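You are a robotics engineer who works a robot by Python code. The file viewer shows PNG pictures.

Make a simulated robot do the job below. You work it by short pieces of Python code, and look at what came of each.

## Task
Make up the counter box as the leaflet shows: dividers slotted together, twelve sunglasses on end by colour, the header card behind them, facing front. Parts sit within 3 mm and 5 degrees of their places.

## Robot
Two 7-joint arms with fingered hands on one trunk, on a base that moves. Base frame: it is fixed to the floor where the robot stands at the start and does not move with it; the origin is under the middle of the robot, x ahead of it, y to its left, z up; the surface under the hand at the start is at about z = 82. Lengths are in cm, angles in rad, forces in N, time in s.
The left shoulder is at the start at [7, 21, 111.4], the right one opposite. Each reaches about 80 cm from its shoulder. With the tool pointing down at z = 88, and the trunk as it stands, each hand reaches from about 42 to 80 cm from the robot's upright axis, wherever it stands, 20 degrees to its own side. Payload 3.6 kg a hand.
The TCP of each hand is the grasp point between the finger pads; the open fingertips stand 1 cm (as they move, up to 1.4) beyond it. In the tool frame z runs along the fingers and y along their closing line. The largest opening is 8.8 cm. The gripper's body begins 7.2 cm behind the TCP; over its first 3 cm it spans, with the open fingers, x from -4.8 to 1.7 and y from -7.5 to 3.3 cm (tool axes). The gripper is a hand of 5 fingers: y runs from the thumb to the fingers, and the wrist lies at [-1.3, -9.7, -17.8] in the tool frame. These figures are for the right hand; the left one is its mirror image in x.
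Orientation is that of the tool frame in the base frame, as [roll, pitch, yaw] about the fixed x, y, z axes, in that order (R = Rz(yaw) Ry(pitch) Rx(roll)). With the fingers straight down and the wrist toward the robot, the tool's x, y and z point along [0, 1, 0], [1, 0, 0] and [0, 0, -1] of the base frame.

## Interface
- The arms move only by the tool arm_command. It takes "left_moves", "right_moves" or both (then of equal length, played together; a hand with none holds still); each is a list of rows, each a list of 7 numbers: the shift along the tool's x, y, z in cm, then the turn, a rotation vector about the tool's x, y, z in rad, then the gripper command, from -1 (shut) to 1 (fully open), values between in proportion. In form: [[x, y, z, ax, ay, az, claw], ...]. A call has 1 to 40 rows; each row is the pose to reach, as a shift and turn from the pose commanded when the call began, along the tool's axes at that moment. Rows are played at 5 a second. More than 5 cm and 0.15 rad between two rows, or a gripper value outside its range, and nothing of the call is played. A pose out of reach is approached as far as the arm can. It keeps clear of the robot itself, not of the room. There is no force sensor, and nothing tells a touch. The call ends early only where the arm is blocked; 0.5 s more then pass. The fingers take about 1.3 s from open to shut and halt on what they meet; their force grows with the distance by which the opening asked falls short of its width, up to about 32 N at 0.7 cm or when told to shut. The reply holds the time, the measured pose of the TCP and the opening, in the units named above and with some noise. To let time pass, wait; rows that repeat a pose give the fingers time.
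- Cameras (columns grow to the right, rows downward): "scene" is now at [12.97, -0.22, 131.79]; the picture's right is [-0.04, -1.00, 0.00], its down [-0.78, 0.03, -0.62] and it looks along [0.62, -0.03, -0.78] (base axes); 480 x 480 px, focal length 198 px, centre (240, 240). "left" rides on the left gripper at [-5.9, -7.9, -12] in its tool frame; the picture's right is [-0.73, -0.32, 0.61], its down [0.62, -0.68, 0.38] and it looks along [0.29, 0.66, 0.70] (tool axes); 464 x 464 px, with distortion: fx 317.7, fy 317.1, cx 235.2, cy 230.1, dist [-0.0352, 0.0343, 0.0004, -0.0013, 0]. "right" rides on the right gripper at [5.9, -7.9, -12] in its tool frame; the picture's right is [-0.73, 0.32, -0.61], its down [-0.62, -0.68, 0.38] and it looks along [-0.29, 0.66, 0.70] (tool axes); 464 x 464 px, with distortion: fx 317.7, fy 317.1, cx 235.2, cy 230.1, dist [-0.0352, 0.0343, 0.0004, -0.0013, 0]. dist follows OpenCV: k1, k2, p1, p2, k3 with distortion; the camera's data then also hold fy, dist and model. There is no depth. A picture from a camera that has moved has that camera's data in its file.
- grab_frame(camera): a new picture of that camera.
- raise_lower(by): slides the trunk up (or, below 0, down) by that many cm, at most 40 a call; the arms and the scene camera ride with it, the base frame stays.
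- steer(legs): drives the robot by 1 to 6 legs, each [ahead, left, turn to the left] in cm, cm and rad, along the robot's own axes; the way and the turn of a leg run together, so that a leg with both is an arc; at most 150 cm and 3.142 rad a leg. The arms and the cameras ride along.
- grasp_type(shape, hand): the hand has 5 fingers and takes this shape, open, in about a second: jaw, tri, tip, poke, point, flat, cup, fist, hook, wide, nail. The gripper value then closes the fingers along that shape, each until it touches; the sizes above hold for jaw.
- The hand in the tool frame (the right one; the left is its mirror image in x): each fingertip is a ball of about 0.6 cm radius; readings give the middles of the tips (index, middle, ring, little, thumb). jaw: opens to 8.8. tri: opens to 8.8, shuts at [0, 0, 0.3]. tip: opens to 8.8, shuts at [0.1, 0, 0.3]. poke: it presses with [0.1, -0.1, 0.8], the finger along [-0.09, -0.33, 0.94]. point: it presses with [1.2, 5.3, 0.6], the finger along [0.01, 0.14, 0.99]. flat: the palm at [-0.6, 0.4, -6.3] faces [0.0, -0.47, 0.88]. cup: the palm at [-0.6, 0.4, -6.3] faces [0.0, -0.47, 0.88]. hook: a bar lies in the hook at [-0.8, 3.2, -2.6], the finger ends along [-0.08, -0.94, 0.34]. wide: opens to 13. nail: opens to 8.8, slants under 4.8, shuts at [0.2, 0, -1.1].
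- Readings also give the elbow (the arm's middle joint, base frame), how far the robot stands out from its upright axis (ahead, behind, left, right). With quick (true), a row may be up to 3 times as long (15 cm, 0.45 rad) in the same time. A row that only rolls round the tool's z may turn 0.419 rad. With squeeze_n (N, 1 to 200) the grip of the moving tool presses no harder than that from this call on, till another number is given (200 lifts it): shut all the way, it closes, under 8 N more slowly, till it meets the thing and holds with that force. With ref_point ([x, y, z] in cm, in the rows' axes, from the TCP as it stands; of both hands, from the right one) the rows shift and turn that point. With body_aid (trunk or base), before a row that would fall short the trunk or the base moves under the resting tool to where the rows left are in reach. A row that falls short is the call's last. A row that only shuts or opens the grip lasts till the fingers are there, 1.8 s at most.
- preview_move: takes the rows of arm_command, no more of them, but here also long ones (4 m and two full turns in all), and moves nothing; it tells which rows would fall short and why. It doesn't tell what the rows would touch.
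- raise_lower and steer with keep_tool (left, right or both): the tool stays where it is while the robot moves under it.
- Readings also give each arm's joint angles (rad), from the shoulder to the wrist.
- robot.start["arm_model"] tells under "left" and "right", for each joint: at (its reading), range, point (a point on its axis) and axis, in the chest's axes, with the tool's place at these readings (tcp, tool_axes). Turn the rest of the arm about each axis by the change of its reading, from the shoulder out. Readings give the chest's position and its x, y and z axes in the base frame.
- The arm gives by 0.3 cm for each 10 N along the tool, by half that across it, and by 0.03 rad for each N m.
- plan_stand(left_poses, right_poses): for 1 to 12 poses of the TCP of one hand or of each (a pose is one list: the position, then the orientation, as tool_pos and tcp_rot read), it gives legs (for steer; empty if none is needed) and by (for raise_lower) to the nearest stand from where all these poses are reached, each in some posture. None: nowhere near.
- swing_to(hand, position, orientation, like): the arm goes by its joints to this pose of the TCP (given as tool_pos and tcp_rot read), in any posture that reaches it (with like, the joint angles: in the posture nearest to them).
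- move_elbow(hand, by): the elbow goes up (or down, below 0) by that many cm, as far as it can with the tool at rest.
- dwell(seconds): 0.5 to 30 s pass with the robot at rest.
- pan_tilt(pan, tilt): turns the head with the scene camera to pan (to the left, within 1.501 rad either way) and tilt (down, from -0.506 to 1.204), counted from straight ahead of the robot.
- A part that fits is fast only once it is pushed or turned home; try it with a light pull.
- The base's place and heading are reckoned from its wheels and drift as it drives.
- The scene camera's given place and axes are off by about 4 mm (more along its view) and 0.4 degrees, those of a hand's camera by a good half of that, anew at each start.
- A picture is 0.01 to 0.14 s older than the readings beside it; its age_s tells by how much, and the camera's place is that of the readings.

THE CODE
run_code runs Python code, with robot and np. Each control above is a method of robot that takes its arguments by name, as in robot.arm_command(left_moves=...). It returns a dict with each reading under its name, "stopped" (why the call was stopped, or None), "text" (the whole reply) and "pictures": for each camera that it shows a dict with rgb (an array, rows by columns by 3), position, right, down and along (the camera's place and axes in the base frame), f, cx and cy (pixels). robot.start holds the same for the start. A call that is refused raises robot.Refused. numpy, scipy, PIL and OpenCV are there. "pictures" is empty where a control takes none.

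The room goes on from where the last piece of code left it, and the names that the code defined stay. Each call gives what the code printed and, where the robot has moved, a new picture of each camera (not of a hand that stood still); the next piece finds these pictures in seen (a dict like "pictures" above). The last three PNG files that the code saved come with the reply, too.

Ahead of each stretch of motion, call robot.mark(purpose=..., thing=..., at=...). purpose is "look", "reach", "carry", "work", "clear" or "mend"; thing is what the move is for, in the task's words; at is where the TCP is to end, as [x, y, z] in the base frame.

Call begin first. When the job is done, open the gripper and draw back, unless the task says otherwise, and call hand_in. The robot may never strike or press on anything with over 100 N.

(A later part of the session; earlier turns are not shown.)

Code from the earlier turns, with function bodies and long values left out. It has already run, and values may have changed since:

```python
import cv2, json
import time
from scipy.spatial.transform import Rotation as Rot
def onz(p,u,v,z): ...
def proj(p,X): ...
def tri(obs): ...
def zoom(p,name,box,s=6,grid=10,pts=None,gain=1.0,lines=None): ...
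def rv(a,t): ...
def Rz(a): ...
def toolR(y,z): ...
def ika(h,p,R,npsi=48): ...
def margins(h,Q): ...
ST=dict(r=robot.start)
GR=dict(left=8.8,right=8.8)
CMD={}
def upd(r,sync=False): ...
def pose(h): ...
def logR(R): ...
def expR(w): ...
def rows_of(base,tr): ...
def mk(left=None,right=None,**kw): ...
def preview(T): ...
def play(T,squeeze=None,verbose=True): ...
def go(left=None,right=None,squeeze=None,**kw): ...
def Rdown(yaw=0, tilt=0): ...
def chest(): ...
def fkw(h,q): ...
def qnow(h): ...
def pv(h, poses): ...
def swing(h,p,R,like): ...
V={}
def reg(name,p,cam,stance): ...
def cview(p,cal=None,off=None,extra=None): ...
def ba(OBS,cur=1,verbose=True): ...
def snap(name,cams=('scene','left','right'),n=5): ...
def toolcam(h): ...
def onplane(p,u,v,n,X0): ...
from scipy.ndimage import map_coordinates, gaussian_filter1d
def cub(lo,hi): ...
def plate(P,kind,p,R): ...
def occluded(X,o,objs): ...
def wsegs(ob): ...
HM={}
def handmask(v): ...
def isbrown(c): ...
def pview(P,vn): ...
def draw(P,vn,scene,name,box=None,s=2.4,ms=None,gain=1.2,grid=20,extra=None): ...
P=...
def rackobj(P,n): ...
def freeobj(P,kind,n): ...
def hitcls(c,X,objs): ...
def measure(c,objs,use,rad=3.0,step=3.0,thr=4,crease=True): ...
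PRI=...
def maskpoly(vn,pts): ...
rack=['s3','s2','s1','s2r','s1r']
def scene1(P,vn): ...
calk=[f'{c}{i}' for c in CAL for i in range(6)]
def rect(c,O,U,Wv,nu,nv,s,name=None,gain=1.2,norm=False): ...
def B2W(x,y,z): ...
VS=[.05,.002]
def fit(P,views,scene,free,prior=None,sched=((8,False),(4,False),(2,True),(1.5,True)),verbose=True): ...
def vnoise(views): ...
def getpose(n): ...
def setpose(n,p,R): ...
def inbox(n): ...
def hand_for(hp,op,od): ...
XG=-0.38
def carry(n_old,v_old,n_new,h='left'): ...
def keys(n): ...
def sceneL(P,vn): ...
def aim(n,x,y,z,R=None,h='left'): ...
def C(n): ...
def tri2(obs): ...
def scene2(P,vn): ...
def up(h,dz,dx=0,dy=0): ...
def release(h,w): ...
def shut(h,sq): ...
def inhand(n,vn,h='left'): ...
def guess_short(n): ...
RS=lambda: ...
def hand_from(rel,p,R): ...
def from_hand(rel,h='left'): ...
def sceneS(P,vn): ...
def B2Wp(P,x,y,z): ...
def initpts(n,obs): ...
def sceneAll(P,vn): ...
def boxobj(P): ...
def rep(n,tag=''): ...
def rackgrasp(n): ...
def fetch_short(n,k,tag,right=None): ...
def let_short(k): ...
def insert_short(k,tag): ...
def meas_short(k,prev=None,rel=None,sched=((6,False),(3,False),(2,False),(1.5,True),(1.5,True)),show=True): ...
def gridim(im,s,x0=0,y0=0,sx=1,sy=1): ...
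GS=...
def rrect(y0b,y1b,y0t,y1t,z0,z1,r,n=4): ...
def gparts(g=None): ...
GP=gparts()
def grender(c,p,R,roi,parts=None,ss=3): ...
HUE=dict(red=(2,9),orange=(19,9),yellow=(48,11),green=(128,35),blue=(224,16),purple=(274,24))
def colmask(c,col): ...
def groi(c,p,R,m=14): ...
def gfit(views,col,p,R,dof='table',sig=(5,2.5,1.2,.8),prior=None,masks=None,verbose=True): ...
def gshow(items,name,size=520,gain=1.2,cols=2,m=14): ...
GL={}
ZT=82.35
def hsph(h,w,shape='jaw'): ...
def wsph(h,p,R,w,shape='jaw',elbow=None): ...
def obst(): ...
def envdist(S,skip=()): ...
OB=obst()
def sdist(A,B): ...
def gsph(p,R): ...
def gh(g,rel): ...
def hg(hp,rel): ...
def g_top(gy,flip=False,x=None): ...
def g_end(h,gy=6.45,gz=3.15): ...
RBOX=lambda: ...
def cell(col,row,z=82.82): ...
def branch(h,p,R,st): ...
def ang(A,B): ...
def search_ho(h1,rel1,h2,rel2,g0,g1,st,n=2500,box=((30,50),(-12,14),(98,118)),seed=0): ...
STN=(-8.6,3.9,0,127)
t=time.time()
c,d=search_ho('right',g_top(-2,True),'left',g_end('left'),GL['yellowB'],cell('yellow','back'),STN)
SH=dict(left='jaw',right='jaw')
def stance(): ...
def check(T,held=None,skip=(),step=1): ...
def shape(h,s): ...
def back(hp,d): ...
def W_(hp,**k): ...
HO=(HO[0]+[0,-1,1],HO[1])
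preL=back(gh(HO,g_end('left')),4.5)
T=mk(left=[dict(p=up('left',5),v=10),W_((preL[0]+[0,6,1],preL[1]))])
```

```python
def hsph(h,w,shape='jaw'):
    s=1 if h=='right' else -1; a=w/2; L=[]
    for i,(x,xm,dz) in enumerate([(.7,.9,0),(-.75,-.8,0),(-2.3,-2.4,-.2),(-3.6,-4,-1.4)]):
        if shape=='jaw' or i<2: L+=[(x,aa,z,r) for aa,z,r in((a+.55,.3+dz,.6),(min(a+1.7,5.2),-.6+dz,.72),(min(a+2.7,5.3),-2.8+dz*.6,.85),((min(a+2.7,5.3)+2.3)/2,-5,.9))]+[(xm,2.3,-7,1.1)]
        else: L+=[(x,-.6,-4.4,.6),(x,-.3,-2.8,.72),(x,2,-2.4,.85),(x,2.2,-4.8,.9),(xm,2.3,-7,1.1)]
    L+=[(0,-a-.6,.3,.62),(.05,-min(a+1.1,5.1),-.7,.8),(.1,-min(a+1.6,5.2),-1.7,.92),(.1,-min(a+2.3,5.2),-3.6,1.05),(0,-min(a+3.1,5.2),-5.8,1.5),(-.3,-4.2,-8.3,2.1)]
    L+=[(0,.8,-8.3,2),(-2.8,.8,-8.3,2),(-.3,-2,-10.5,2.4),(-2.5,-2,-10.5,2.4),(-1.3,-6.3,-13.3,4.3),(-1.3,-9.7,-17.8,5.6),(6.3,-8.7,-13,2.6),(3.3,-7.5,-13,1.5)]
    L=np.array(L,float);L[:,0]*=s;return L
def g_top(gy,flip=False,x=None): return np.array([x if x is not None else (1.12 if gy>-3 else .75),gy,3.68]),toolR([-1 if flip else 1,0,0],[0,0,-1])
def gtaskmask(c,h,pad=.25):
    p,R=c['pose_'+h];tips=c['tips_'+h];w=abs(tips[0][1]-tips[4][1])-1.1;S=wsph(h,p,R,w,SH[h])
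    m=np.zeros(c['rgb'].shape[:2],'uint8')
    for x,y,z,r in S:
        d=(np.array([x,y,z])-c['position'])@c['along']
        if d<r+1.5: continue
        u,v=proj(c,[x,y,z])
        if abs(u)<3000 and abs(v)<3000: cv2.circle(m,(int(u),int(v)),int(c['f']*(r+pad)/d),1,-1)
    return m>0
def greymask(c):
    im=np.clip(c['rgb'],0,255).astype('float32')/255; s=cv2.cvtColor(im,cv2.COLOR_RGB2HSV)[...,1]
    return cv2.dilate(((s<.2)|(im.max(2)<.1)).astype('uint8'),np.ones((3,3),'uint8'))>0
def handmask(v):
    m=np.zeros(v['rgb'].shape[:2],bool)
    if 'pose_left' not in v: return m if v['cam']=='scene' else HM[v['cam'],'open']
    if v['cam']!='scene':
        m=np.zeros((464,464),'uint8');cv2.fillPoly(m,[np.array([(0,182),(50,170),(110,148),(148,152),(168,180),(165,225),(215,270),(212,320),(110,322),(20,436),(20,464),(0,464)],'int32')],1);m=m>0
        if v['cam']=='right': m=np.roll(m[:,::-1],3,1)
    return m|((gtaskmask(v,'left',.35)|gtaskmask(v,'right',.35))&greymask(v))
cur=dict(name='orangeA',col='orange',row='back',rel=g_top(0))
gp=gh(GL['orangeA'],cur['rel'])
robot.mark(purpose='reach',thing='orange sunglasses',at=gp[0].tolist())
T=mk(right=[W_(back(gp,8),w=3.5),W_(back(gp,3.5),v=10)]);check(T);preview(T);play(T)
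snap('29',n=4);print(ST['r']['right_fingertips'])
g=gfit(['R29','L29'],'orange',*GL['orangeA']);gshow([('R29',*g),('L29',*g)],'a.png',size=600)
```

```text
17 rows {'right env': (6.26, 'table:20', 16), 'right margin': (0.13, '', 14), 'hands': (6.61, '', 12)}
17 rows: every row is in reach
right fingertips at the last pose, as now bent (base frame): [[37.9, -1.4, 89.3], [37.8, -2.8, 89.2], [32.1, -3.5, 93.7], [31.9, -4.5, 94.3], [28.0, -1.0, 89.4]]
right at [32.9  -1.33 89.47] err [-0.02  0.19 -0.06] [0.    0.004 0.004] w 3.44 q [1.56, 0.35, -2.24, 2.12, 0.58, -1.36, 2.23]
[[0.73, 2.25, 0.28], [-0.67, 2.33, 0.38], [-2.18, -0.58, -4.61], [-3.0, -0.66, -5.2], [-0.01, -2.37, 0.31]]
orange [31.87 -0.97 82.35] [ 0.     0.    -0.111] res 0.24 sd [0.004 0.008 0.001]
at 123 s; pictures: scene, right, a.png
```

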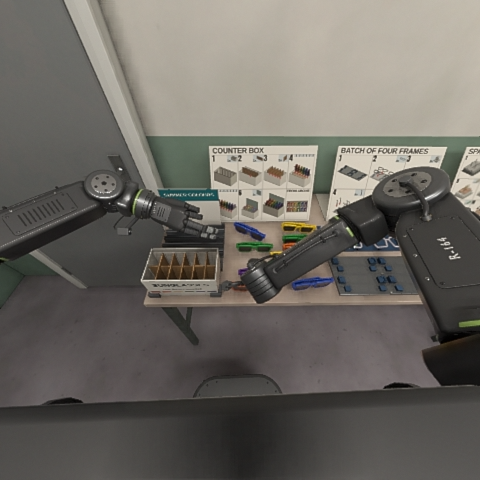

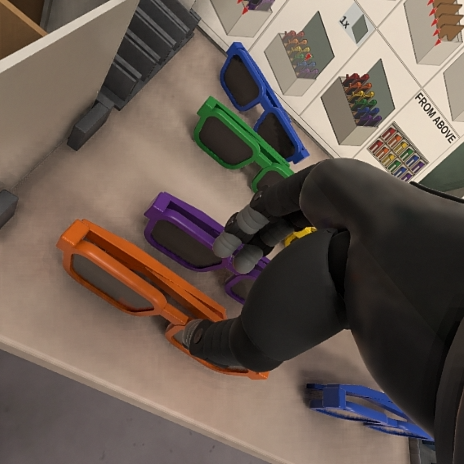

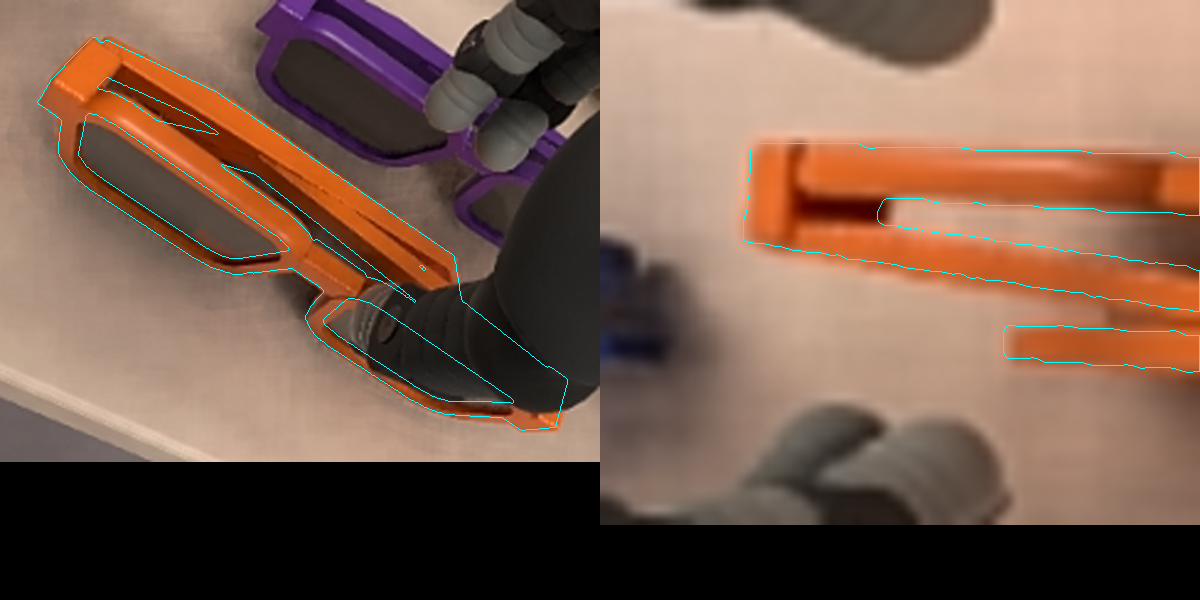

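```python
GL['orangeA']=g; gp=gh(g,cur['rel'])
go(right=[W_(back(gp,2),w=3.0,v=6),W_(gp,v=5)],win=.3)
r=shut('right',8);print(r['right_fingertips'])
snap('30',('left','right'),4)
g=gfit(['R30','L30'],'orange',*g,'free');gshow([('R30',*g),('L30',*g)],'a.png',size=600)
```

```text
right at [33.1  -1.11 86.09] err [ 0.12 -0.02  0.06] [-0.     0.006  0.001] w 2.91 q [1.5, 0.32, -2.27, 2.04, 0.52, -1.32, 2.25]
right at [33.11 -1.1  86.1 ] err [ 0.13 -0.01  0.07] [-0.001  0.003 -0.001] w 1.6 q [1.5, 0.32, -2.27, 2.04, 0.52, -1.32, 2.25]
[[0.73, 1.42, 0.31], [-0.88, 1.41, 0.4], [-2.09, -0.6, -5.11], [-2.94, -0.73, -5.67], [-0.03, -1.66, 0.31]]
orange [31.88 -0.87 82.51] [ 0.002  0.007 -0.136] res 0.26 sd [0.008 0.007 0.015 0.003 0.002 0.002]
at 126 s; pictures: scene, right, a.png
```

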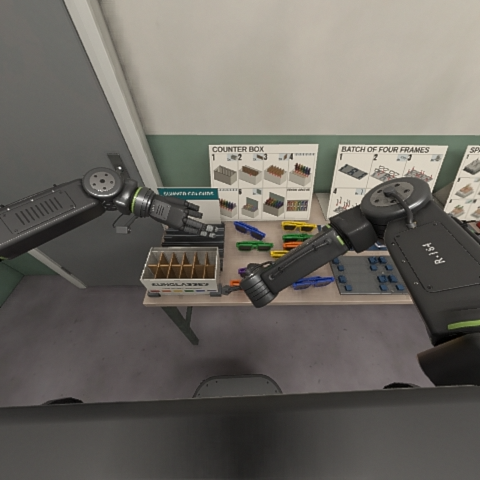

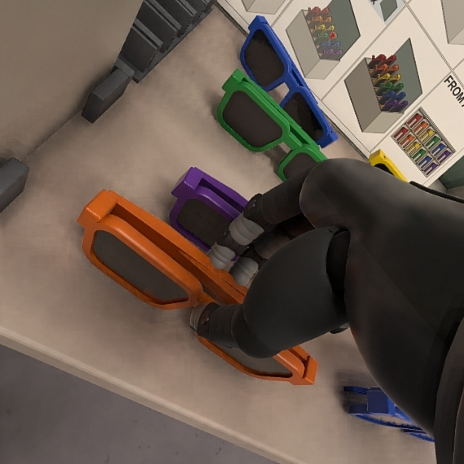

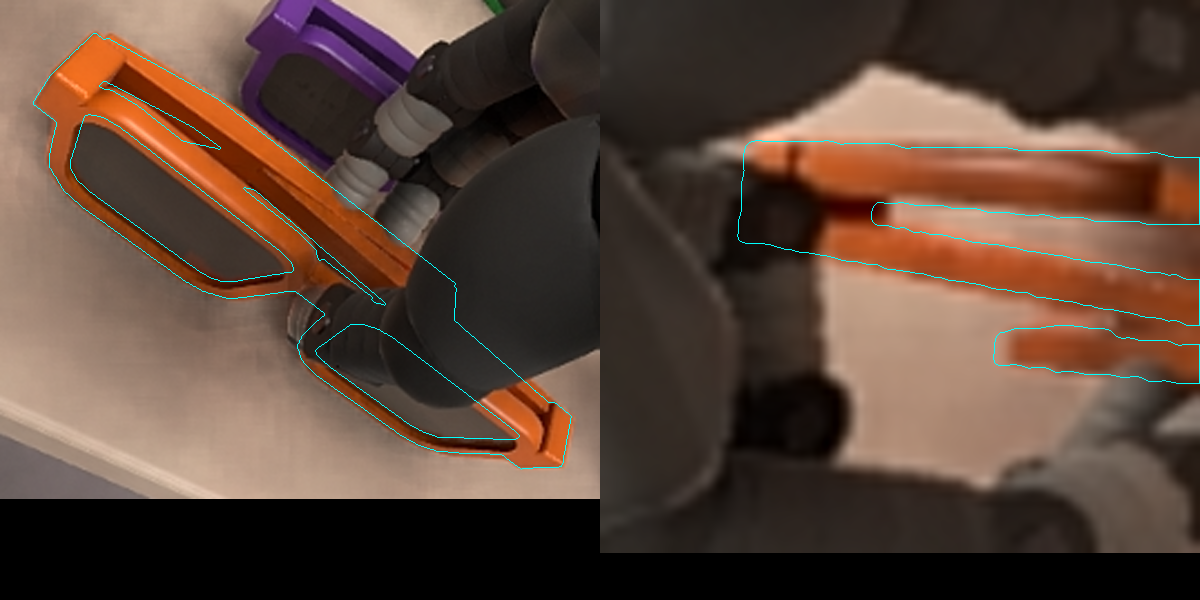

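```python
def rel_of(g,hp): return g[1].T@(hp[0]-g[0]),g[1].T@hp[1]
def relstr(rel,nom): return f'{rel[0].round(2)} turn {logR(rel[1]@nom[1].T).round(3)}'
relR=rel_of(g,pose('right'));print(relstr(relR,cur['rel']))
hR=gh(HO,relR);preL=back(gh(HO,g_end('left')),3.5)
robot.mark(purpose='carry',thing='orange sunglasses',at=hR[0].tolist())
T=mk(right=[dict(p=up('right',6.5),v=12),W_(hR)],left=[dict(T=1.0,w=3.0),W_(preL,v=8)]);check(T,{'right':relR},skip=('boxfill',));preview(T);r=play(T);print(r['right_fingertips'])
snap('31',n=4)
g0=hg(pose('right'),relR);g=gfit(['R31','L31'],'orange',*g0,'free');print('in right',relstr(rel_of(g,pose('right')),cur['rel']))
gshow([('R31',*g),('L31',*g)],'a.png',size=600,m=40)
```

```text
[ 1.22 -0.05  3.6 ] turn [-0.002 -0.004  0.024]
15 rows {'left env': (13.55, 'box:20', 11), 'left margin': (0.45, '', 0), 'right env': (3.28, 'table:20', 0), 'right margin': (0.14, '', 1), 'hands': (4.97, '', 8), 'glasses env': (0.48, 'table:1', 0), 'glasses-other hand': (2.15, '', 14)}
15 rows: every row is in reach
left fingertips at the last pose, as now bent (base frame): [[34.2, 2.1, 108.2], [35.1, 1.5, 109.1], [37.9, 7.9, 111.9], [38.4, 8.0, 112.9], [41.3, 8.8, 106.0]]
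right fingertips at the last pose, as now bent (base frame): [[42.7, 0.5, 100.9], [43.2, -0.3, 99.8], [45.8, -4.5, 103.2], [46.5, -5.4, 103.0], [40.9, -2.0, 101.1]]
left at [ 37.95   5.27 107.58] err [ 0.07 -0.03  0.1 ] [ 0.007  0.002 -0.002] w 3.03 q [1.23, 0.82, -1.37, 1.83, 2.34, -0.79, -1.98]
right at [ 42.22  -1.04 100.89] err [ 0.04 -0.08 -0.05] [-0.     0.003 -0.001] w 1.74 q [1.45, 0.61, -1.73, 1.36, 2.3, -0.96, -0.02]
[[0.75, 1.32, 0.29], [-0.88, 1.41, 0.4], [-2.12, -0.47, -5.47], [-3.16, -0.43, -6.04], [-0.11, -1.58, 0.22]]
orange [38.94 -0.66 98.74] [0.596 0.588 0.653] res 0.39 sd [0.004 0.006 0.007 0.002 0.002 0.002]
in right [ 1.21 -0.06  3.75] turn [ 0.01  -0.052  0.026]
at 129 s; pictures: scene, right, left, a.png
```

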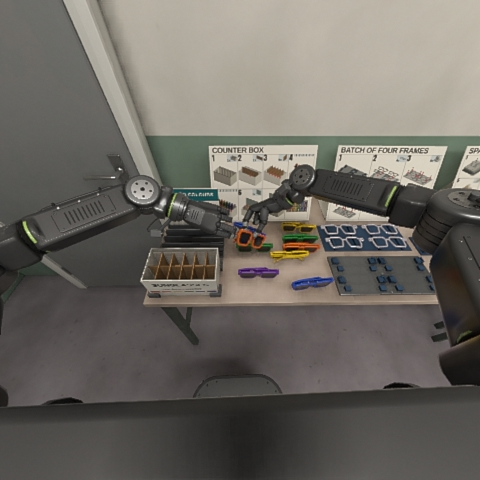

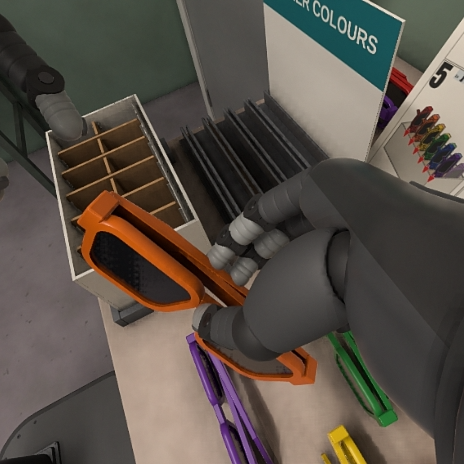

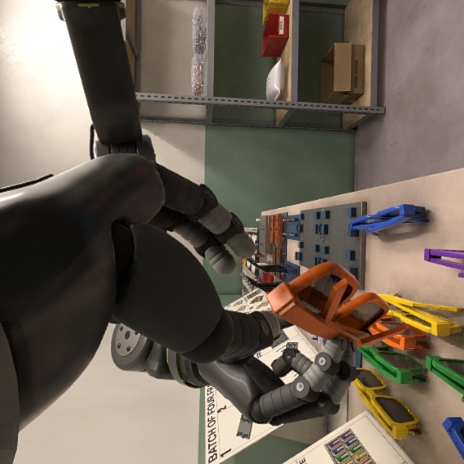

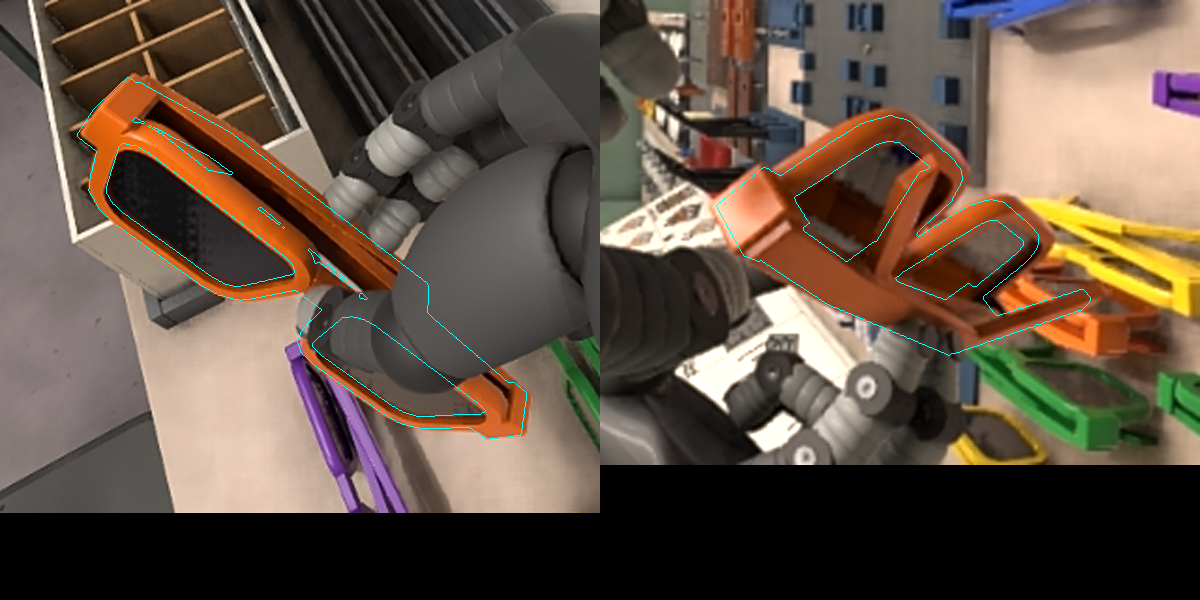

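```python
zoom(V['L31'],'a.png',(205,215,405,425),5.5,gain=1.25)
zoom(V['R31'],'b.png',(60,170,330,395),4.3,gain=1.25)
```

```text
at 129 s; pictures: a.png, b.png
```

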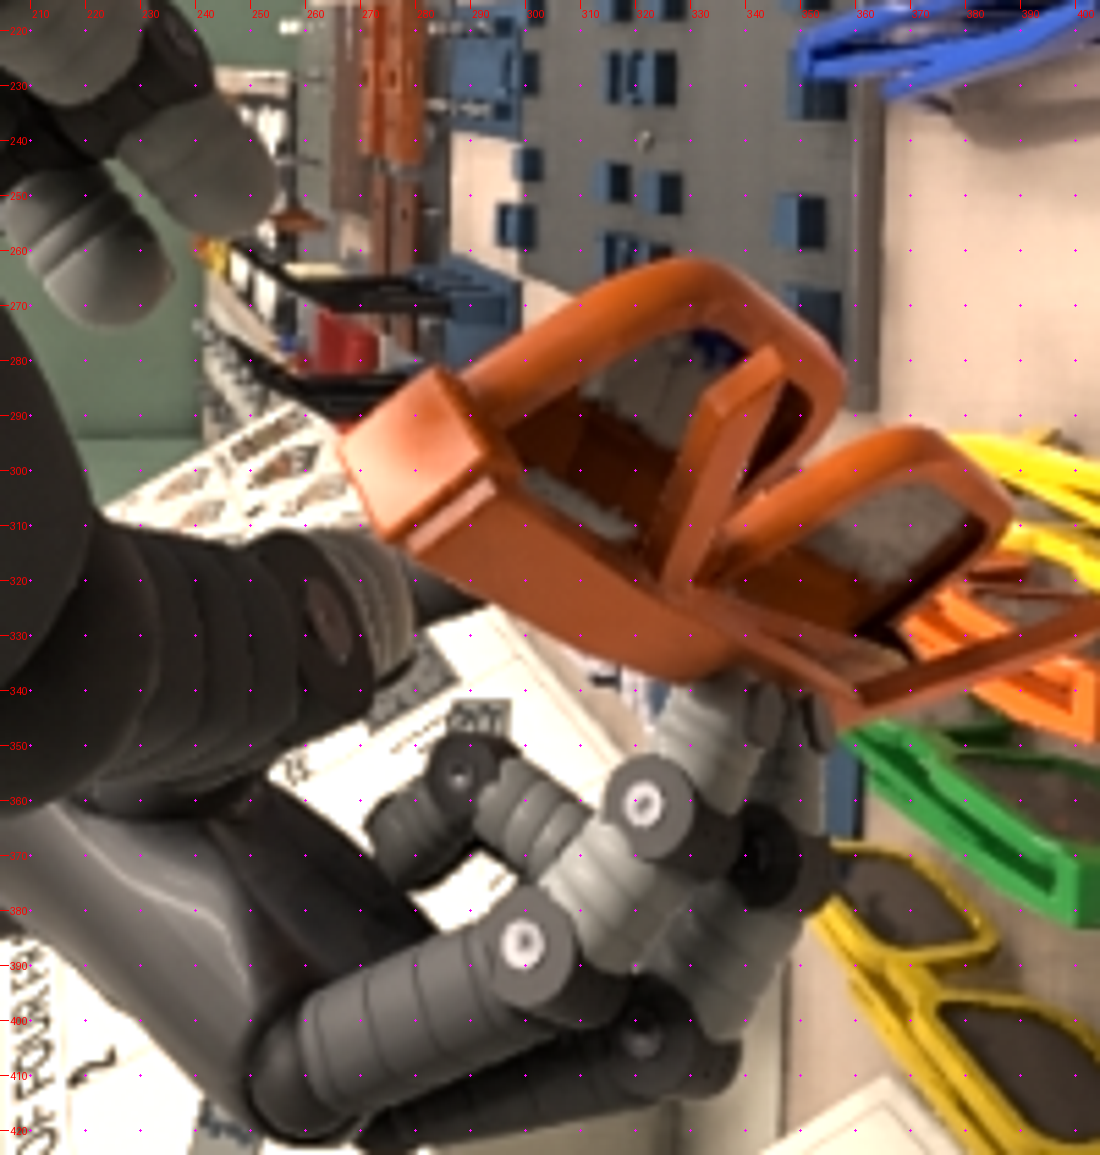

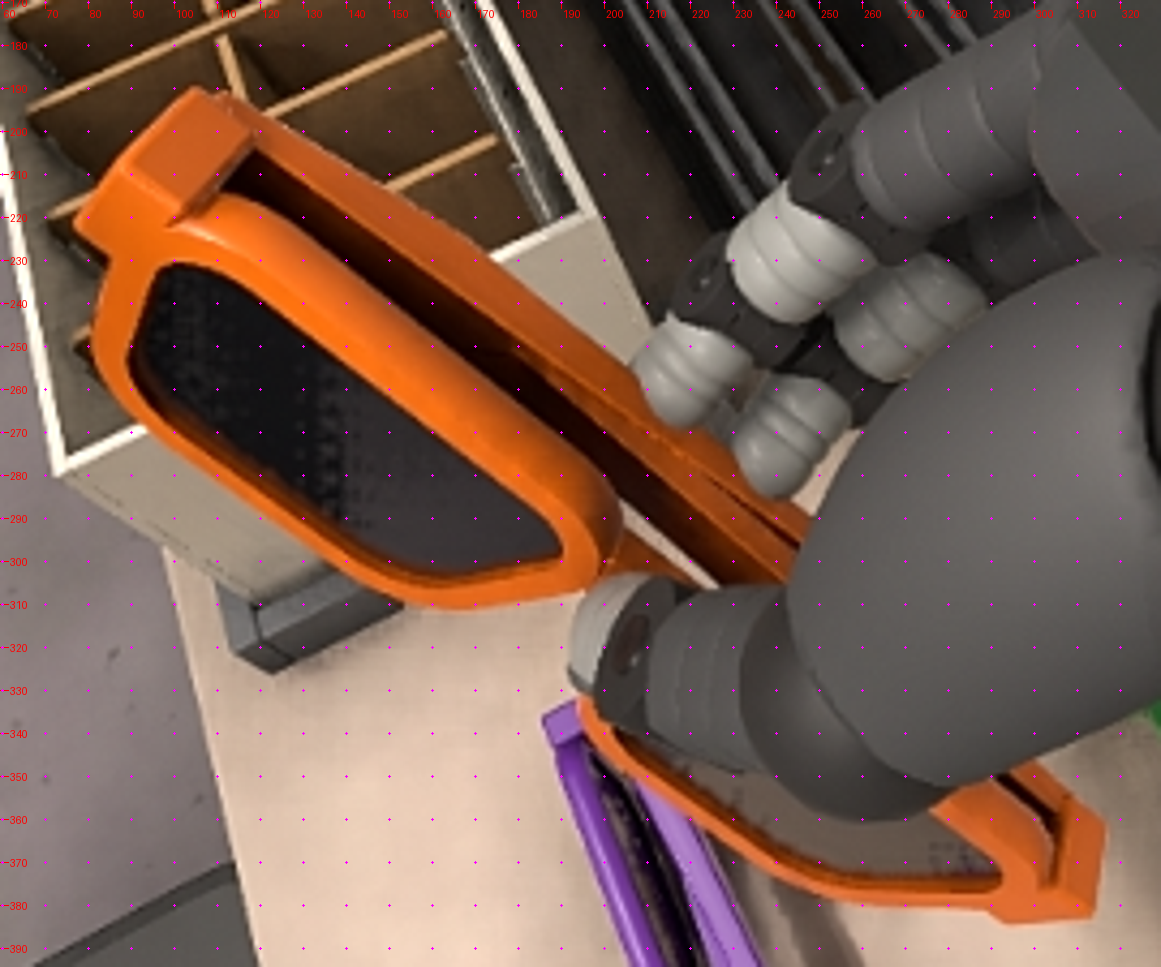

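```python
def colness(pr,col):
    im=np.clip(pr,0,255).astype('float32')/255; h,s,v=np.moveaxis(cv2.cvtColor(im,cv2.COLOR_RGB2HSV),2,0)
    h0,w=HUE[col]; dh=np.abs((h-h0+180)%360-180)
    return s*np.clip((w*1.7-dh)/(w*.8),0,1)*np.clip(v/.3,0,1)
def gedges(c,col,p,R,parts,rad,mask=None,step=2.5):
    roi=groi(c,p,R,6)
    if roi is None: return None
    ss=3;big=cv2.resize(grender(c,p,R,roi,parts),None,fx=1,fy=1);rec=[]
    for kind in('rims','ends','back'):
        U=proj(c,parts[kind]@R.T+p)
        for n,u in enumerate(U):
            hl=cv2.convexHull(u.astype('float32'),returnPoints=False).ravel();m=u.mean(0)
            for i,j in zip(hl,np.roll(hl,1)):
                d=u[j]-u[i];L=np.hypot(*d)
                if L<1.2 or L>600: continue
                nr=np.array([-d[1],d[0]])/L; nr*=np.sign(nr@(u[i]-m)); k=max(1,int(L/step))
                for t in (np.arange(k)+.5)/k: rec.append((kind,n,i,j,t,*(u[i]+t*d),*nr))
    if not rec: return None
    A=np.array([r[5:] for r in rec]);uv,nr=A[:,:2],A[:,2:];H_,W_=c['rgb'].shape[:2]
    sm=lambda q:map_coordinates(big,[q[:,1]-roi[1],q[:,0]-roi[0]],order=1,mode='nearest')
    ok=(uv.min(1)>3)&(uv[:,0]<W_-4)&(uv[:,1]<H_-4)&(sm(uv+1.3*nr)<.1)&(sm(uv+2.5*nr)<.1)&(sm(uv-.8*nr)>.7)
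    hm=c['hm'] if 'hm' in c else handmask(c); hm=hm|c.get('gmask',False)
    if mask is not None: hm=hm|mask
    ok[ok]&=~hm[uv[ok,1].astype(int),uv[ok,0].astype(int)]
    if ok.sum()<5: return None
    rec=[r for r,o in zip(rec,ok) if o];uv,nr=uv[ok],nr[ok];tg=np.c_[-nr[:,1],nr[:,0]];s=np.arange(-rad-2,rad+2.01,.25);img=c['rgb']
    pr=np.mean([np.stack([map_coordinates(img[...,k],[(uv[:,1]+j*tg[:,1])[:,None]+s*nr[:,1:2],(uv[:,0]+j*tg[:,0])[:,None]+s*nr[:,0:1]],order=1,mode='nearest') for k in range(3)],-1) for j in(-1,0,1)],0)
    g=np.linalg.norm(gaussian_filter1d(pr,2,axis=1,order=1),axis=2)*4;cn=colness(pr,col);dc=-gaussian_filter1d(cn,3,axis=1,order=1)*4
    pk=(g[:,1:-1]>g[:,:-2])&(g[:,1:-1]>=g[:,2:])&(g[:,1:-1]>4)&(np.abs(s[1:-1])<=rad)&(dc[:,1:-1]>.05)
    sc=np.where(pk,dc[:,1:-1]*np.exp(-.5*(s[1:-1]/(rad*.6))**2),0);k=sc.argmax(1)+1;ar=np.arange(len(k));ok=(sc.max(1)>0)&(cn[ar,np.clip(k-5,0,None)]>.3)
    den=g[ar,k-1]-2*g[ar,k]+g[ar,k+1];d=s[k]+.125*(g[ar,k-1]-g[ar,k+1])/np.where(den==0,1,den)
    return [r[:5] for r,o in zip(rec,ok) if o],(uv+d[:,None]*nr)[ok],nr[ok],float(ok.mean())
def gpts(rec,parts): return np.array([parts[k][n,i]*(1-t)+parts[k][n,j]*t for k,n,i,j,t in rec]).reshape(-1,3)
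def gfine(views,col,p,R,dof='free',rads=(5,3,2,1.5),nuis=(.1,.003),prior=(.5,.5,.5,.15,.15,.15),masks=None,verbose=True,ret=False):
    """first view is the anchor; the others get a small pose correction"""
    p=np.array(p,float);R=np.array(R);Cs=[C(v) if isinstance(v,str) else dict(v) for v in views];ctr=np.array([1,0,2.6])
    for c in Cs: c['hm']=handmask(c)
    sd=np.array(prior,float)
    if dof=='table': sd=sd*[1,1,.2,.03,.03,1]
    sd=np.r_[sd,np.tile([nuis[0]]*3+[nuis[1]]*3,len(Cs)-1)];x=np.zeros(len(sd))
    def state(x):
        Q=expR(x[3:6]);cs=[Cs[0]]
        for i,c in enumerate(Cs[1:]):
            d=dict(c);e=x[6+6*i:12+6*i];Qc=expR(e[3:]);d['position']=c['position']+e[:3]
            for k in('right','down','along'): d[k]=Qc@c[k]
            cs.append(d)
        return p+R@ctr+x[:3]-Q@R@ctr,Q@R,cs
    for rad in rads:
        pp,RR,cs=state(x);M=[gedges(c,col,pp,RR,GP,rad if c['cam']!='scene' else max(1.2,rad/3),None if masks is None else masks[i]) for i,c in enumerate(cs)];X=[gpts(m[0],GP) if m else None for m in M]
        def res(x):
            pp,RR,cs=state(x);return np.concatenate([((proj(c,Xi@RR.T+pp)-m[1])*m[2]).sum(1) for c,m,Xi in zip(cs,M,X) if m])
        r=res(x);J=np.array([(res(x+np.eye(len(x))[k]*1e-4)-r)/1e-4 for k in range(len(x))]).T;dx=x*0
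        for it in range(12):
            w=1/(1+((r+J@dx)/max(.5,rad*.3))**2)/1.5;Hs=J.T@(J*w[:,None])+np.diag(1/sd**2);dx=-np.linalg.solve(Hs,J.T@(w*r)+x/sd**2)
        x=x+dx
    pp,RR,cs=state(x);q=float(np.median(np.abs(r+J@dx)))
    if verbose: print('fine',col,pp.round(2),logR(RR).round(3),'n',[(len(m[0]),round(m[3],2)) if m else 0 for m in M],'med',round(q,2),'sd',np.sqrt(np.diag(np.linalg.inv(Hs)))[:6].round(3),'nuis',x[6:].round(3))
    return (pp,RR,cs) if ret else (pp,RR)
GS.update(rwT=.42,rwB=.42,yo=6.5,yob=6.15,yi=.45,yib=.85,rr=1.05,th2=.36,ay0=6.7,ay1=4.3,by2=2.7,by3=5.5,tz2=3.3,ey=6.25)
def gparts(g=None):
    g=g or GS; rims=[];lens=[]
    out=rrect(g['yib'],g['yob'],g['yi'],g['yo'],0,g['gH'],g['rr']);w=g['rw'];inn=rrect(g['yib']+w,g['yob']-w,g['yi']+w,g['yo']-w,g['rwB'],g['gH']-g['rwT'],g['rr']-w)
    for s in(1,-1):
        n=len(out)
        for i in range(n):
            j=(i+1)%n; q=[out[i],out[j],inn[j],inn[i]]; m=[(out[i]+inn[i])/2,(out[j]+inn[j])/2]
            rims.append([[x,s*a,b] for x in(.12,g['rt']-.12) for a,b in q]+[[x,s*a,b] for x in(0,g['rt']) for a,b in m])
        lens.append([[.29,s*a,b] for a,b in inn])
    def bx(lo,hi): return [[x,y,z] for x in(lo[0],hi[0]) for y in(lo[1],hi[1]) for z in(lo[2],hi[2])]
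    ends=[bx((0,s*g['ey'],g['ez0']),(g['ex'],s*g['gL'],g['ez1'])) for s in(1,-1)]+[bx((.03,-.7,2.95),(.52,.7,3.85))]
    def bar(a,b,ha,hb):
        a=np.array(a);b=np.array(b);d=(b-a)*[0,1,1];d/=np.linalg.norm(d);u=np.array([0,-d[2],d[1]])
        return [p+sx*np.array([g['tt'],0,0])+su*h*u for p,h in((a,ha),(b,hb)) for sx in(-1,1) for su in(-1,1)]
    z,h,h2,z2=g['tz'],g['th'],g['th2'],g['tz2']
    back=[bar((g['ax0'],g['ay0'],z),(g['ax1'],g['ay1'],z),h,h),bar((g['ax1'],g['ay1'],z),(g['ax2'],g['ay2'],z2),h,h2),bar((g['ax2'],g['ay2']+.15,z2),(g['ax3'],g['ay3'],g['tipz']),h2,g['tiph']),
          bar((g['bx0'],-6.6,z),(g['bx2'],g['by2'],z2),h,h2),bar((g['bx2'],g['by2']-.15,z2),(g['bx3'],g['by3'],g['tipz']),h2,g['tiph'])]
    return dict(rims=np.array(rims,float),lens=np.array(lens,float),ends=np.array(ends,float),back=np.array(back,float))
GP=gparts()
sets=[['orange',['L31','R31'],g],['orange',['R29','L29'],GL['orangeA']],['purple',['R2','R27','R29','L28'],GL['purpleA']],['green',['L9','L7','R2','R29','R1'],GL['greenA']],['blue',['L7','L9','R1','R0','R29'],GL['blueA']],['yellow',['R27','R1','L28','L31'],GL['yellowB']],['purple',['L2'],GL['purpleB']]]
GS0=dict(GS);sk=list(GS)
for rnd,rad in enumerate((3,2.5,2,1.5)):
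    Hs=np.eye(len(sk))/.25**2;b=np.array([GS[k]-GS0[k] for k in sk])/.25**2;dP=[]
    for k in sk: q=dict(GS);q[k]+=1e-3;dP.append(gparts(q))
    for i,s_ in enumerate(sets):
        pp,RR,cs=gfine(s_[1],s_[0],*s_[2],'free' if i==0 else 'table',rads=(rad+1,rad),verbose=rnd==3,ret=True);s_[2]=(pp,RR)
        for c in cs:
            m=gedges(c,s_[0],pp,RR,GP,rad)
            if not m or len(m[0])<20: continue
            X=gpts(m[0],GP);f=lambda X,dp=np.zeros(6):((proj(c,X@(expR(dp[3:])@RR).T+pp+dp[:3])-m[1])*m[2]).sum(1);r=f(X)
            J=np.array([(f(gpts(m[0],q))-r)/1e-3 for q in dP]).T;Jp=np.array([(f(X,np.eye(6)[k]*1e-4)-r)/1e-4 for k in range(6)]).T
            w=1/(1+(r/.8)**2)/1.5;A=Jp.T@(Jp*w[:,None])+np.diag(1/np.array([.08]*3+[.01]*3)**2);B=J.T@(Jp*w[:,None])
            Hs+=J.T@(J*w[:,None])-B@np.linalg.solve(A,B.T);b+=J.T@(w*r)-B@np.linalg.solve(A,Jp.T@(w*r))
    d=-np.linalg.solve(Hs,b)
    for k,e in zip(sk,d): GS[k]+=e
    GP=gparts()
print({k:round(float(v),2) for k,v in GS.items()})
pp,RR,cs=gfine(['L31','R31'],'orange',*sets[0][2],ret=True);g=(pp,RR)
gshow([(cs[0],*g),(cs[1],*g),('R27',*sets[5][2]),('R2',*sets[2][2])],'a.png',size=600)
cL=cs[0];pr_,Rr_=V['L31']['pose_right']
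for nm,uv,x in[('iDIP',(321.7,360.7),1.4),('iPIP',(299.5,385.7),1.5),('iMCP',(258,411),1.2),('mDIP',(342,371),-.2),('mPIP',(321,403),-.1)]:
    print(nm,(Rr_.T@(onplane(cL,*uv,Rr_[:,0],pr_+Rr_[:,0]*x)-pr_)).round(2))
```

```text
fine orange [38.75 -0.5  98.68] [0.651 0.598 0.672] n [(166, 0.63), (198, 0.73)] med 0.4 sd [0.019 0.065 0.034 0.004 0.004 0.004] nuis [-0.14   0.08  -0.054  0.002 -0.001  0.003]
fine orange [31.8  -0.97 82.4 ] [-0.    -0.014 -0.111] n [(303, 0.9), (93, 1.0)] med 0.22 sd [0.017 0.013 0.036 0.004 0.003 0.002] nuis [-0.039 -0.028  0.027 -0.002  0.001 -0.001]
fine purple [36.91 -4.11 82.27] [ 0.006 -0.025 -0.026] n [(247, 0.92), (193, 0.89), (104, 0.66), (76, 0.84)] med 0.19 sd [0.013 0.037 0.066 0.004 0.003 0.002] nuis [ 0.054  0.023 -0.003  0.    -0.002  0.     0.    -0.026  0.006 -0.001
  0.001  0.    -0.015 -0.022  0.034 -0.002  0.    -0.001]
fine green [48.02 -3.67 82.54] [-0.    -0.007 -0.038] n [(116, 0.94), (115, 0.96), (105, 0.83), (163, 0.98), (113, 0.9)] med 0.17 sd [0.053 0.038 0.044 0.003 0.004 0.004] nuis [ 0.006  0.01   0.009  0.    -0.    -0.    -0.013  0.063 -0.03   0.001
  0.001  0.002  0.023 -0.085  0.033 -0.001 -0.001 -0.002 -0.053 -0.06
  0.009 -0.003  0.003 -0.   ]
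fine blue [56.15 -1.91 82.48] [-0.005 -0.007 -0.558] n [(205, 0.97), (139, 0.89), (94, 0.73), (124, 0.77), (171, 0.85)] med 0.2 sd [0.052 0.035 0.048 0.003 0.003 0.004] nuis [-0.008  0.001 -0.007  0.    -0.    -0.    -0.038 -0.053 -0.007 -0.002
  0.002 -0.001 -0.097 -0.011  0.008  0.     0.004  0.001 -0.005 -0.067
  0.028 -0.002 -0.    -0.001]
fine yellow [ 45.22 -16.15  82.16] [0.023 0.005 3.136] n [(134, 0.79), (135, 0.89), (117, 0.94), (118, 0.75)] med 0.3 sd [0.031 0.042 0.078 0.004 0.004 0.003] nuis [-0.039 -0.031 -0.001 -0.002  0.002 -0.001 -0.057 -0.04   0.012 -0.001
  0.001 -0.002 -0.067 -0.022 -0.009 -0.     0.001 -0.002]
fine purple [72.74 22.31 82.42] [-3.000e-03  1.000e-03  3.016e+00] n [(139, 0.87)] med 0.29 sd [0.048 0.059 0.098 0.004 0.004 0.006] nuis []
{'gL': 6.92, 'gH': 4.45, 'rw': 0.51, 'rt': 0.62, 'ez0': 2.7, 'ez1': 4.04, 'ex': 1.32, 'tz': 3.37, 'th': 0.55, 'tt': 0.2, 'ax0': 1.35, 'ax1': 1.87, 'ax2': 2.19, 'ax3': 2.22, 'ay2': -2.65, 'ay3': -5.68, 'bx0': 1.2, 'bx2': 1.67, 'bx3': 1.6, 'tipz': 0.32, 'tiph': 0.12, 'rwT': 0.77, 'rwB': 0.44, 'yo': 6.6, 'yob': 6.24, 'yi': 0.48, 'yib': 0.79, 'rr': 1.23, 'th2': 0.35, 'ay0': 6.76, 'ay1': 4.08, 'by2': 2.81, 'by3': 5.47, 'tz2': 3.34, 'ey': 6.24}
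fine orange [38.75 -0.57 98.71] [0.637 0.589 0.66 ] n [(163, 0.63), (259, 0.92)] med 0.33 sd [0.019 0.065 0.034 0.004 0.003 0.004] nuis [-0.194  0.166 -0.166  0.002  0.001  0.003]
iDIP [ 1.4   1.84 -0.98]
iPIP [ 1.5   2.45 -3.08]
iMCP [ 1.2   2.37 -6.84]
mDIP [-0.2   2.58 -0.58]
mPIP [-0.1   3.6  -2.87]
at 129 s; pictures: a.png
```

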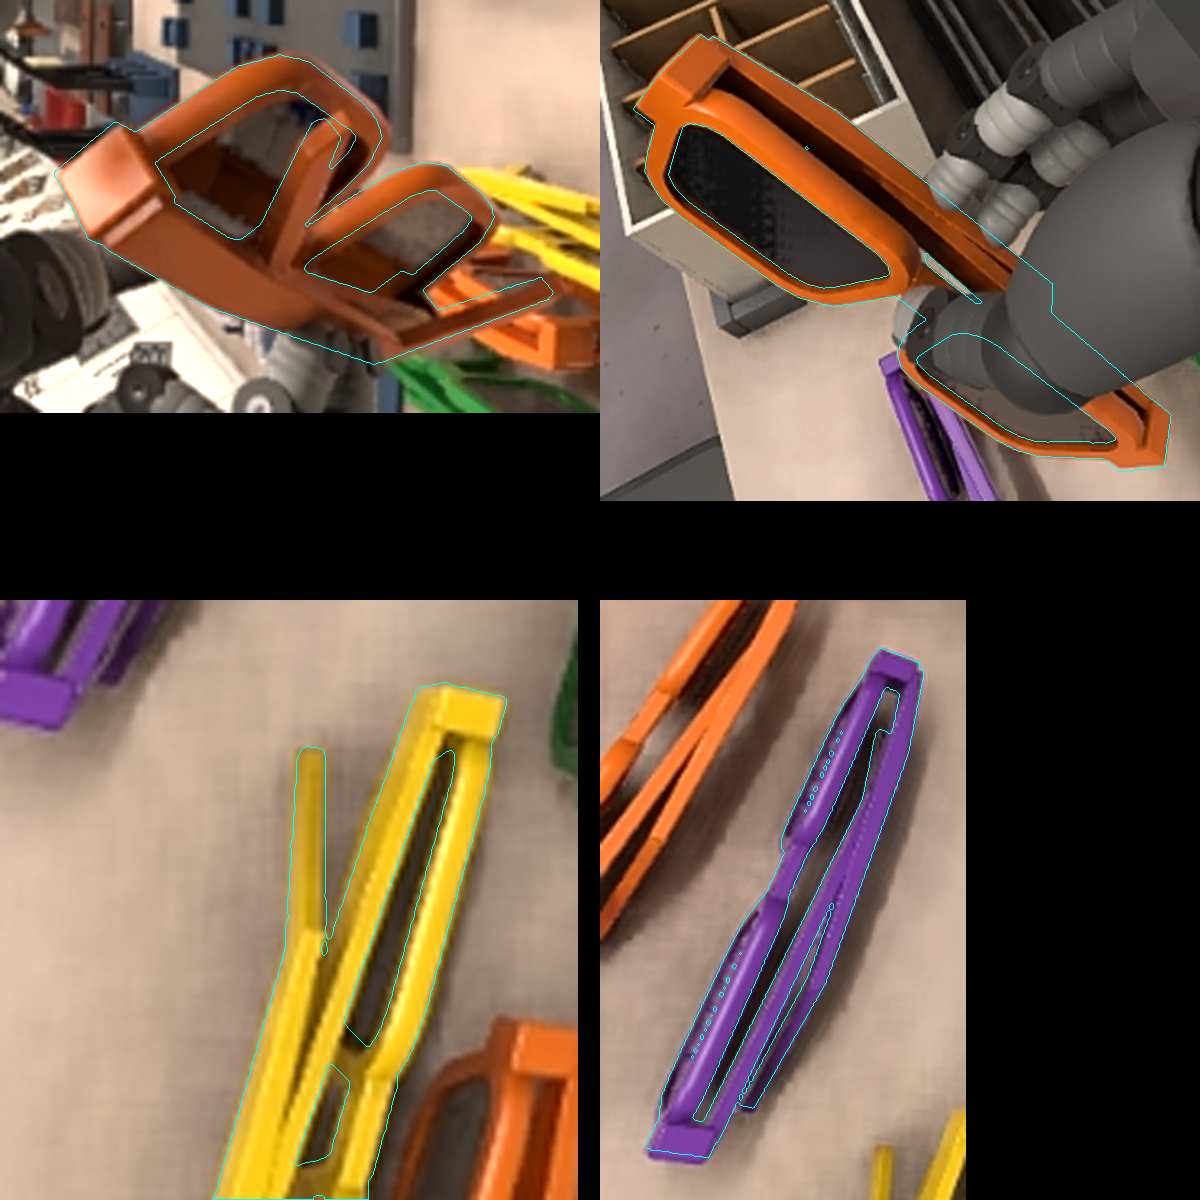

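```python
obs=[('L31',(0,6.92,4.04),(266.5,294.5)),('L31',(0,6.92,2.7),(284.5,281.5)),('L31',(1.32,6.92,2.7),(294,297.5)),('L31',(1.32,6.92,4.04),(275,313)),
('R31',(0,6.92,4.04),(88.5,208.5)),('R31',(0,6.92,2.7),(77,221)),('R31',(1.32,6.92,4.04),(105,190)),('R31',(0,6.24,4.04),(100,220)),('R31',(0,-6.92,4.04),(313.5,382)),('R31',(1.32,-6.92,4.04),(316.5,361.5))]
for nm,gg in(('mask',gfit(['R31','L31'],'orange',*g0,'free',verbose=False)),('fineL',g),('fineR',gfine(['R31'],'orange',*g))):
    print(nm,[np.round(proj(C(v),gg[0]+gg[1]@m)-uv,1).tolist() for v,m,uv in obs])
for a_,b_ in((0,4),(1,5),(3,6)):
    X,e=tri([(C('L31'),*obs[a_][2]),(C('R31'),*obs[b_][2])]);print(X.round(2),e,(g[1].T@(X-g[0])).round(2))
gR=gfine(['R31'],'orange',*g);print(relstr(rel_of(gR,pose('right')),cur['rel']))
gL_=gfine(['L31'],'orange',*gR,rads=(8,6,5,4,3,2,1.5))
gshow([('L31',*gR),('L31',*gL_)],'a.png',size=650,m=25)
```

```text
fine orange [38.99 -0.79 98.91] [0.641 0.585 0.656] n [(251, 0.89)] med 0.16 sd [0.01  0.025 0.032 0.007 0.003 0.003] nuis []
mask [[1.0, 1.8], [0.5, 0.6], [2.5, 3.1], [2.8, 2.2], [-4.6, 0.6], [-2.6, 2.5], [-1.4, 0.4], [-1.9, 0.0], [-2.1, 0.8], [-1.6, -2.3]]
fineL [[-2.0, 0.2], [-2.9, -1.1], [-1.5, 1.2], [-0.7, 0.3], [-7.1, 2.5], [-5.7, 3.9], [-3.8, 1.5], [-4.1, 2.1], [-6.2, 1.0], [-5.7, -2.1]]
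fineR [[-6.4, 3.7], [-7.6, 2.7], [-6.7, 5.1], [-5.6, 3.8], [-3.0, 0.7], [-2.0, 2.4], [0.6, -0.6], [0.3, 0.7], [0.0, 3.1], [0.4, -0.4]]
[ 39.03   2.4  106.05] [array([0.3, 2.3]), array([-3.1,  1.7])] [0.16 6.84 4.01]
[ 38.14   2.98 105.15] [array([0.4, 1.5]), array([-2.,  1.])] [0.26 6.9  2.62]
[ 39.84   3.26 105.75] [array([0. , 1.6]), array([-1.7,  1.2])] [1.38 6.87 4.06]
fine orange [38.99 -0.79 98.91] [0.641 0.585 0.656] n [(251, 0.89)] med 0.16 sd [0.01  0.025 0.032 0.007 0.003 0.003] nuis []
[1.36 0.05 3.54] turn [-0.029 -0.039  0.009]
fine orange [38.74 -0.34 98.72] [0.646 0.579 0.667] n [(160, 0.61)] med 0.34 sd [0.026 0.09  0.049 0.006 0.008 0.01 ] nuis []
at 129 s; pictures: a.png
```

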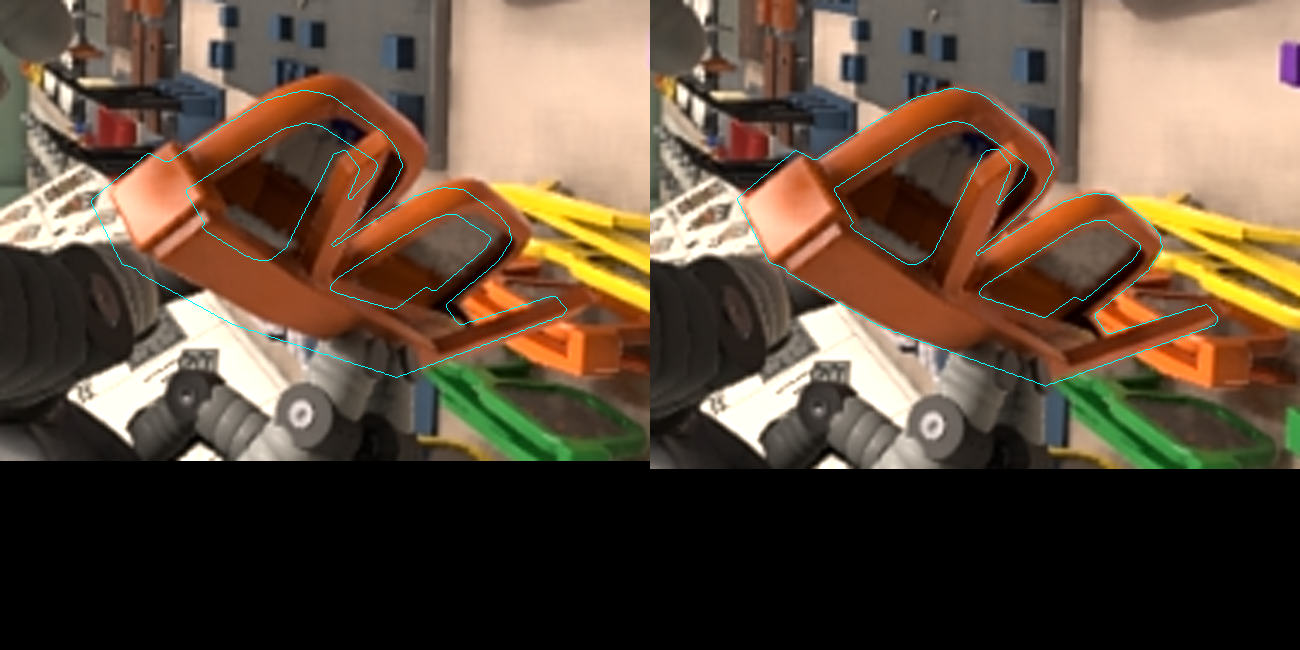

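```python
def sceneAll(P,vn):
    k=vn[1:].rstrip('g')
    if int(k)<12 and 'bx0' in P: P=dict(P);P['bx']=P['bx0'];P['by']=P['by0']
    if int(k)<10: 
        if int(k)>5: return sceneL(P,vn)
        o=dict(box=boxobj(P),l=rackobj(P,'l'))
        for n in rack: o[n]=rackobj(P,n)
        o['rails']=dict(p=np.array([P['s1_x'],P['l_y']+.3,0]),R=Rz(-.027),segs=np.zeros((0,2,3)),cubs=[cub([-1,-12,82],[14.5,12,84.9])],cls='')
        return o
    o=dict(box=boxobj(P),l=plate(P,'l',B2Wp(P,P['xg'],0,P['zs']),Rz(P['bw'])))
    nd=0 if int(k)<14 else 1 if int(k)<17 else 2 if int(k)<20 else 3 if int(k)<23 else 4 if int(k)<27 else 5
    for j in range(-2,-2+nd): o[f'p{j}']=plate(P,'s',B2Wp(P,P['xg'],j*3.6,P['zs']),Rz(P['bw']-np.pi/2))
    if 'd'+vn[1:]+'_x' in P: o['s']=freeobj(P,'s','d'+vn[1:])
    return o
P.update(xg=-.39,zs=82.82,bx0=37.5,by0=20.22)
ALL=['box','l','s']+[f'p{j}' for j in range(-2,3)]
for vn in('R29','R30','R31'): V[vn]['mask']=cv2.dilate((colmask(V[vn],'orange')>.6).astype('uint8'),np.ones((5,5),'uint8'))>0
views={vn:ALL for vn in ['S0','L0','S1','L1','R2','L3','L6','R6','L7','R7','L8','R8','L9','R9','L10','R10','L11','R11','L12','R12','L16','R16','L19','R19','L22','R22','L25','R25','R28','R29','R30','R31','S28','S31']}
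for vn in ('L3','S0','L0','S1','L1','R2'): views[vn]=['box','l']
free=calk+['st0_0','st0_1','st0_2','lL','lH','bA','bB','bz','bx','by','bx0','by0','bw','z0','sL','sH','xg','zs']+['l_'+k for k in 'xywl']+sum([keys(f'd{k}') for k in(6,7,8,9,11,12,16,19,22,25)],[])
VS[:]=[.06,.0025]
t=time.time();fit(P,views,sceneAll,free,PRI,sched=((5,False),(3,False),(2,True),(1.5,True)),verbose=False);print(time.time()-t)
print({k:round(P[k],4) for k in free if k[0]!='d'});vnoise(['L9','L25','R25','R28','R29','R30','R31','S28','S31'])
draw(P,'R31',sceneAll,'a.png',(30,80,230,330),4);draw(P,'R30',sceneAll,'b.png',(0,0,200,220),4)
```

```text
27.388876914978027
{'scene0': np.float64(0.0836), 'scene1': np.float64(0.4939), 'scene2': np.float64(0.4847), 'scene3': np.float64(-0.0009), 'scene4': np.float64(0.0029), 'scene5': np.float64(-0.0068), 'left0': np.float64(-0.1426), 'left1': np.float64(0.2427), 'left2': np.float64(0.0682), 'left3': np.float64(0.0013), 'left4': np.float64(0.0047), 'left5': np.float64(0.0001), 'right0': np.float64(0.2391), 'right1': np.float64(0.0154), 'right2': np.float64(0.0593), 'right3': np.float64(-0.006), 'right4': np.float64(-0.0002), 'right5': np.float64(0.0001), 'st0_0': np.float64(-0.1323), 'st0_1': np.float64(0.127), 'st0_2': np.float64(-0.0017), 'lL': np.float64(21.1681), 'lH': np.float64(9.3723), 'bA': np.float64(11.801), 'bB': np.float64(21.8774), 'bz': np.float64(92.6106), 'bx': np.float64(37.499), 'by': np.float64(20.356), 'bx0': np.float64(37.5488), 'by0': np.float64(20.2094), 'bw': np.float64(-0.0244), 'z0': np.float64(82.5572), 'sL': np.float64(10.3596), 'sH': np.float64(9.368), 'xg': np.float64(-0.3637), 'zs': np.float64(82.4197), 'l_x': np.float64(58.1164), 'l_y': np.float64(19.9933), 'l_w': np.float64(-0.0248), 'l_l': np.float64(0.0013)}
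L9 [-0.0312  0.0188  0.0424  0.0004 -0.0004  0.0004]
L25 [ 0.0106 -0.0088 -0.0603  0.0023  0.0013  0.001 ]
R25 [ 0.032   0.0126  0.0205 -0.0001  0.0019 -0.0016]
R28 [ 0.0243  0.0045  0.0074 -0.0002  0.0015 -0.001 ]
R29 [ 0.0431 -0.0403 -0.015   0.0004  0.0009  0.0015]
R30 [ 0.0357  0.0163  0.0221 -0.0009  0.0012  0.0005]
R31 [-0.0276  0.0342 -0.0087 -0.0006 -0.0003  0.0009]
S28 [ 0.0009  0.0044  0.0013 -0.0003  0.0002 -0.    ]
S31 [ 0.002   0.0024  0.0069 -0.0004  0.0004 -0.0001]
at 129 s; pictures: a.png, b.png
```

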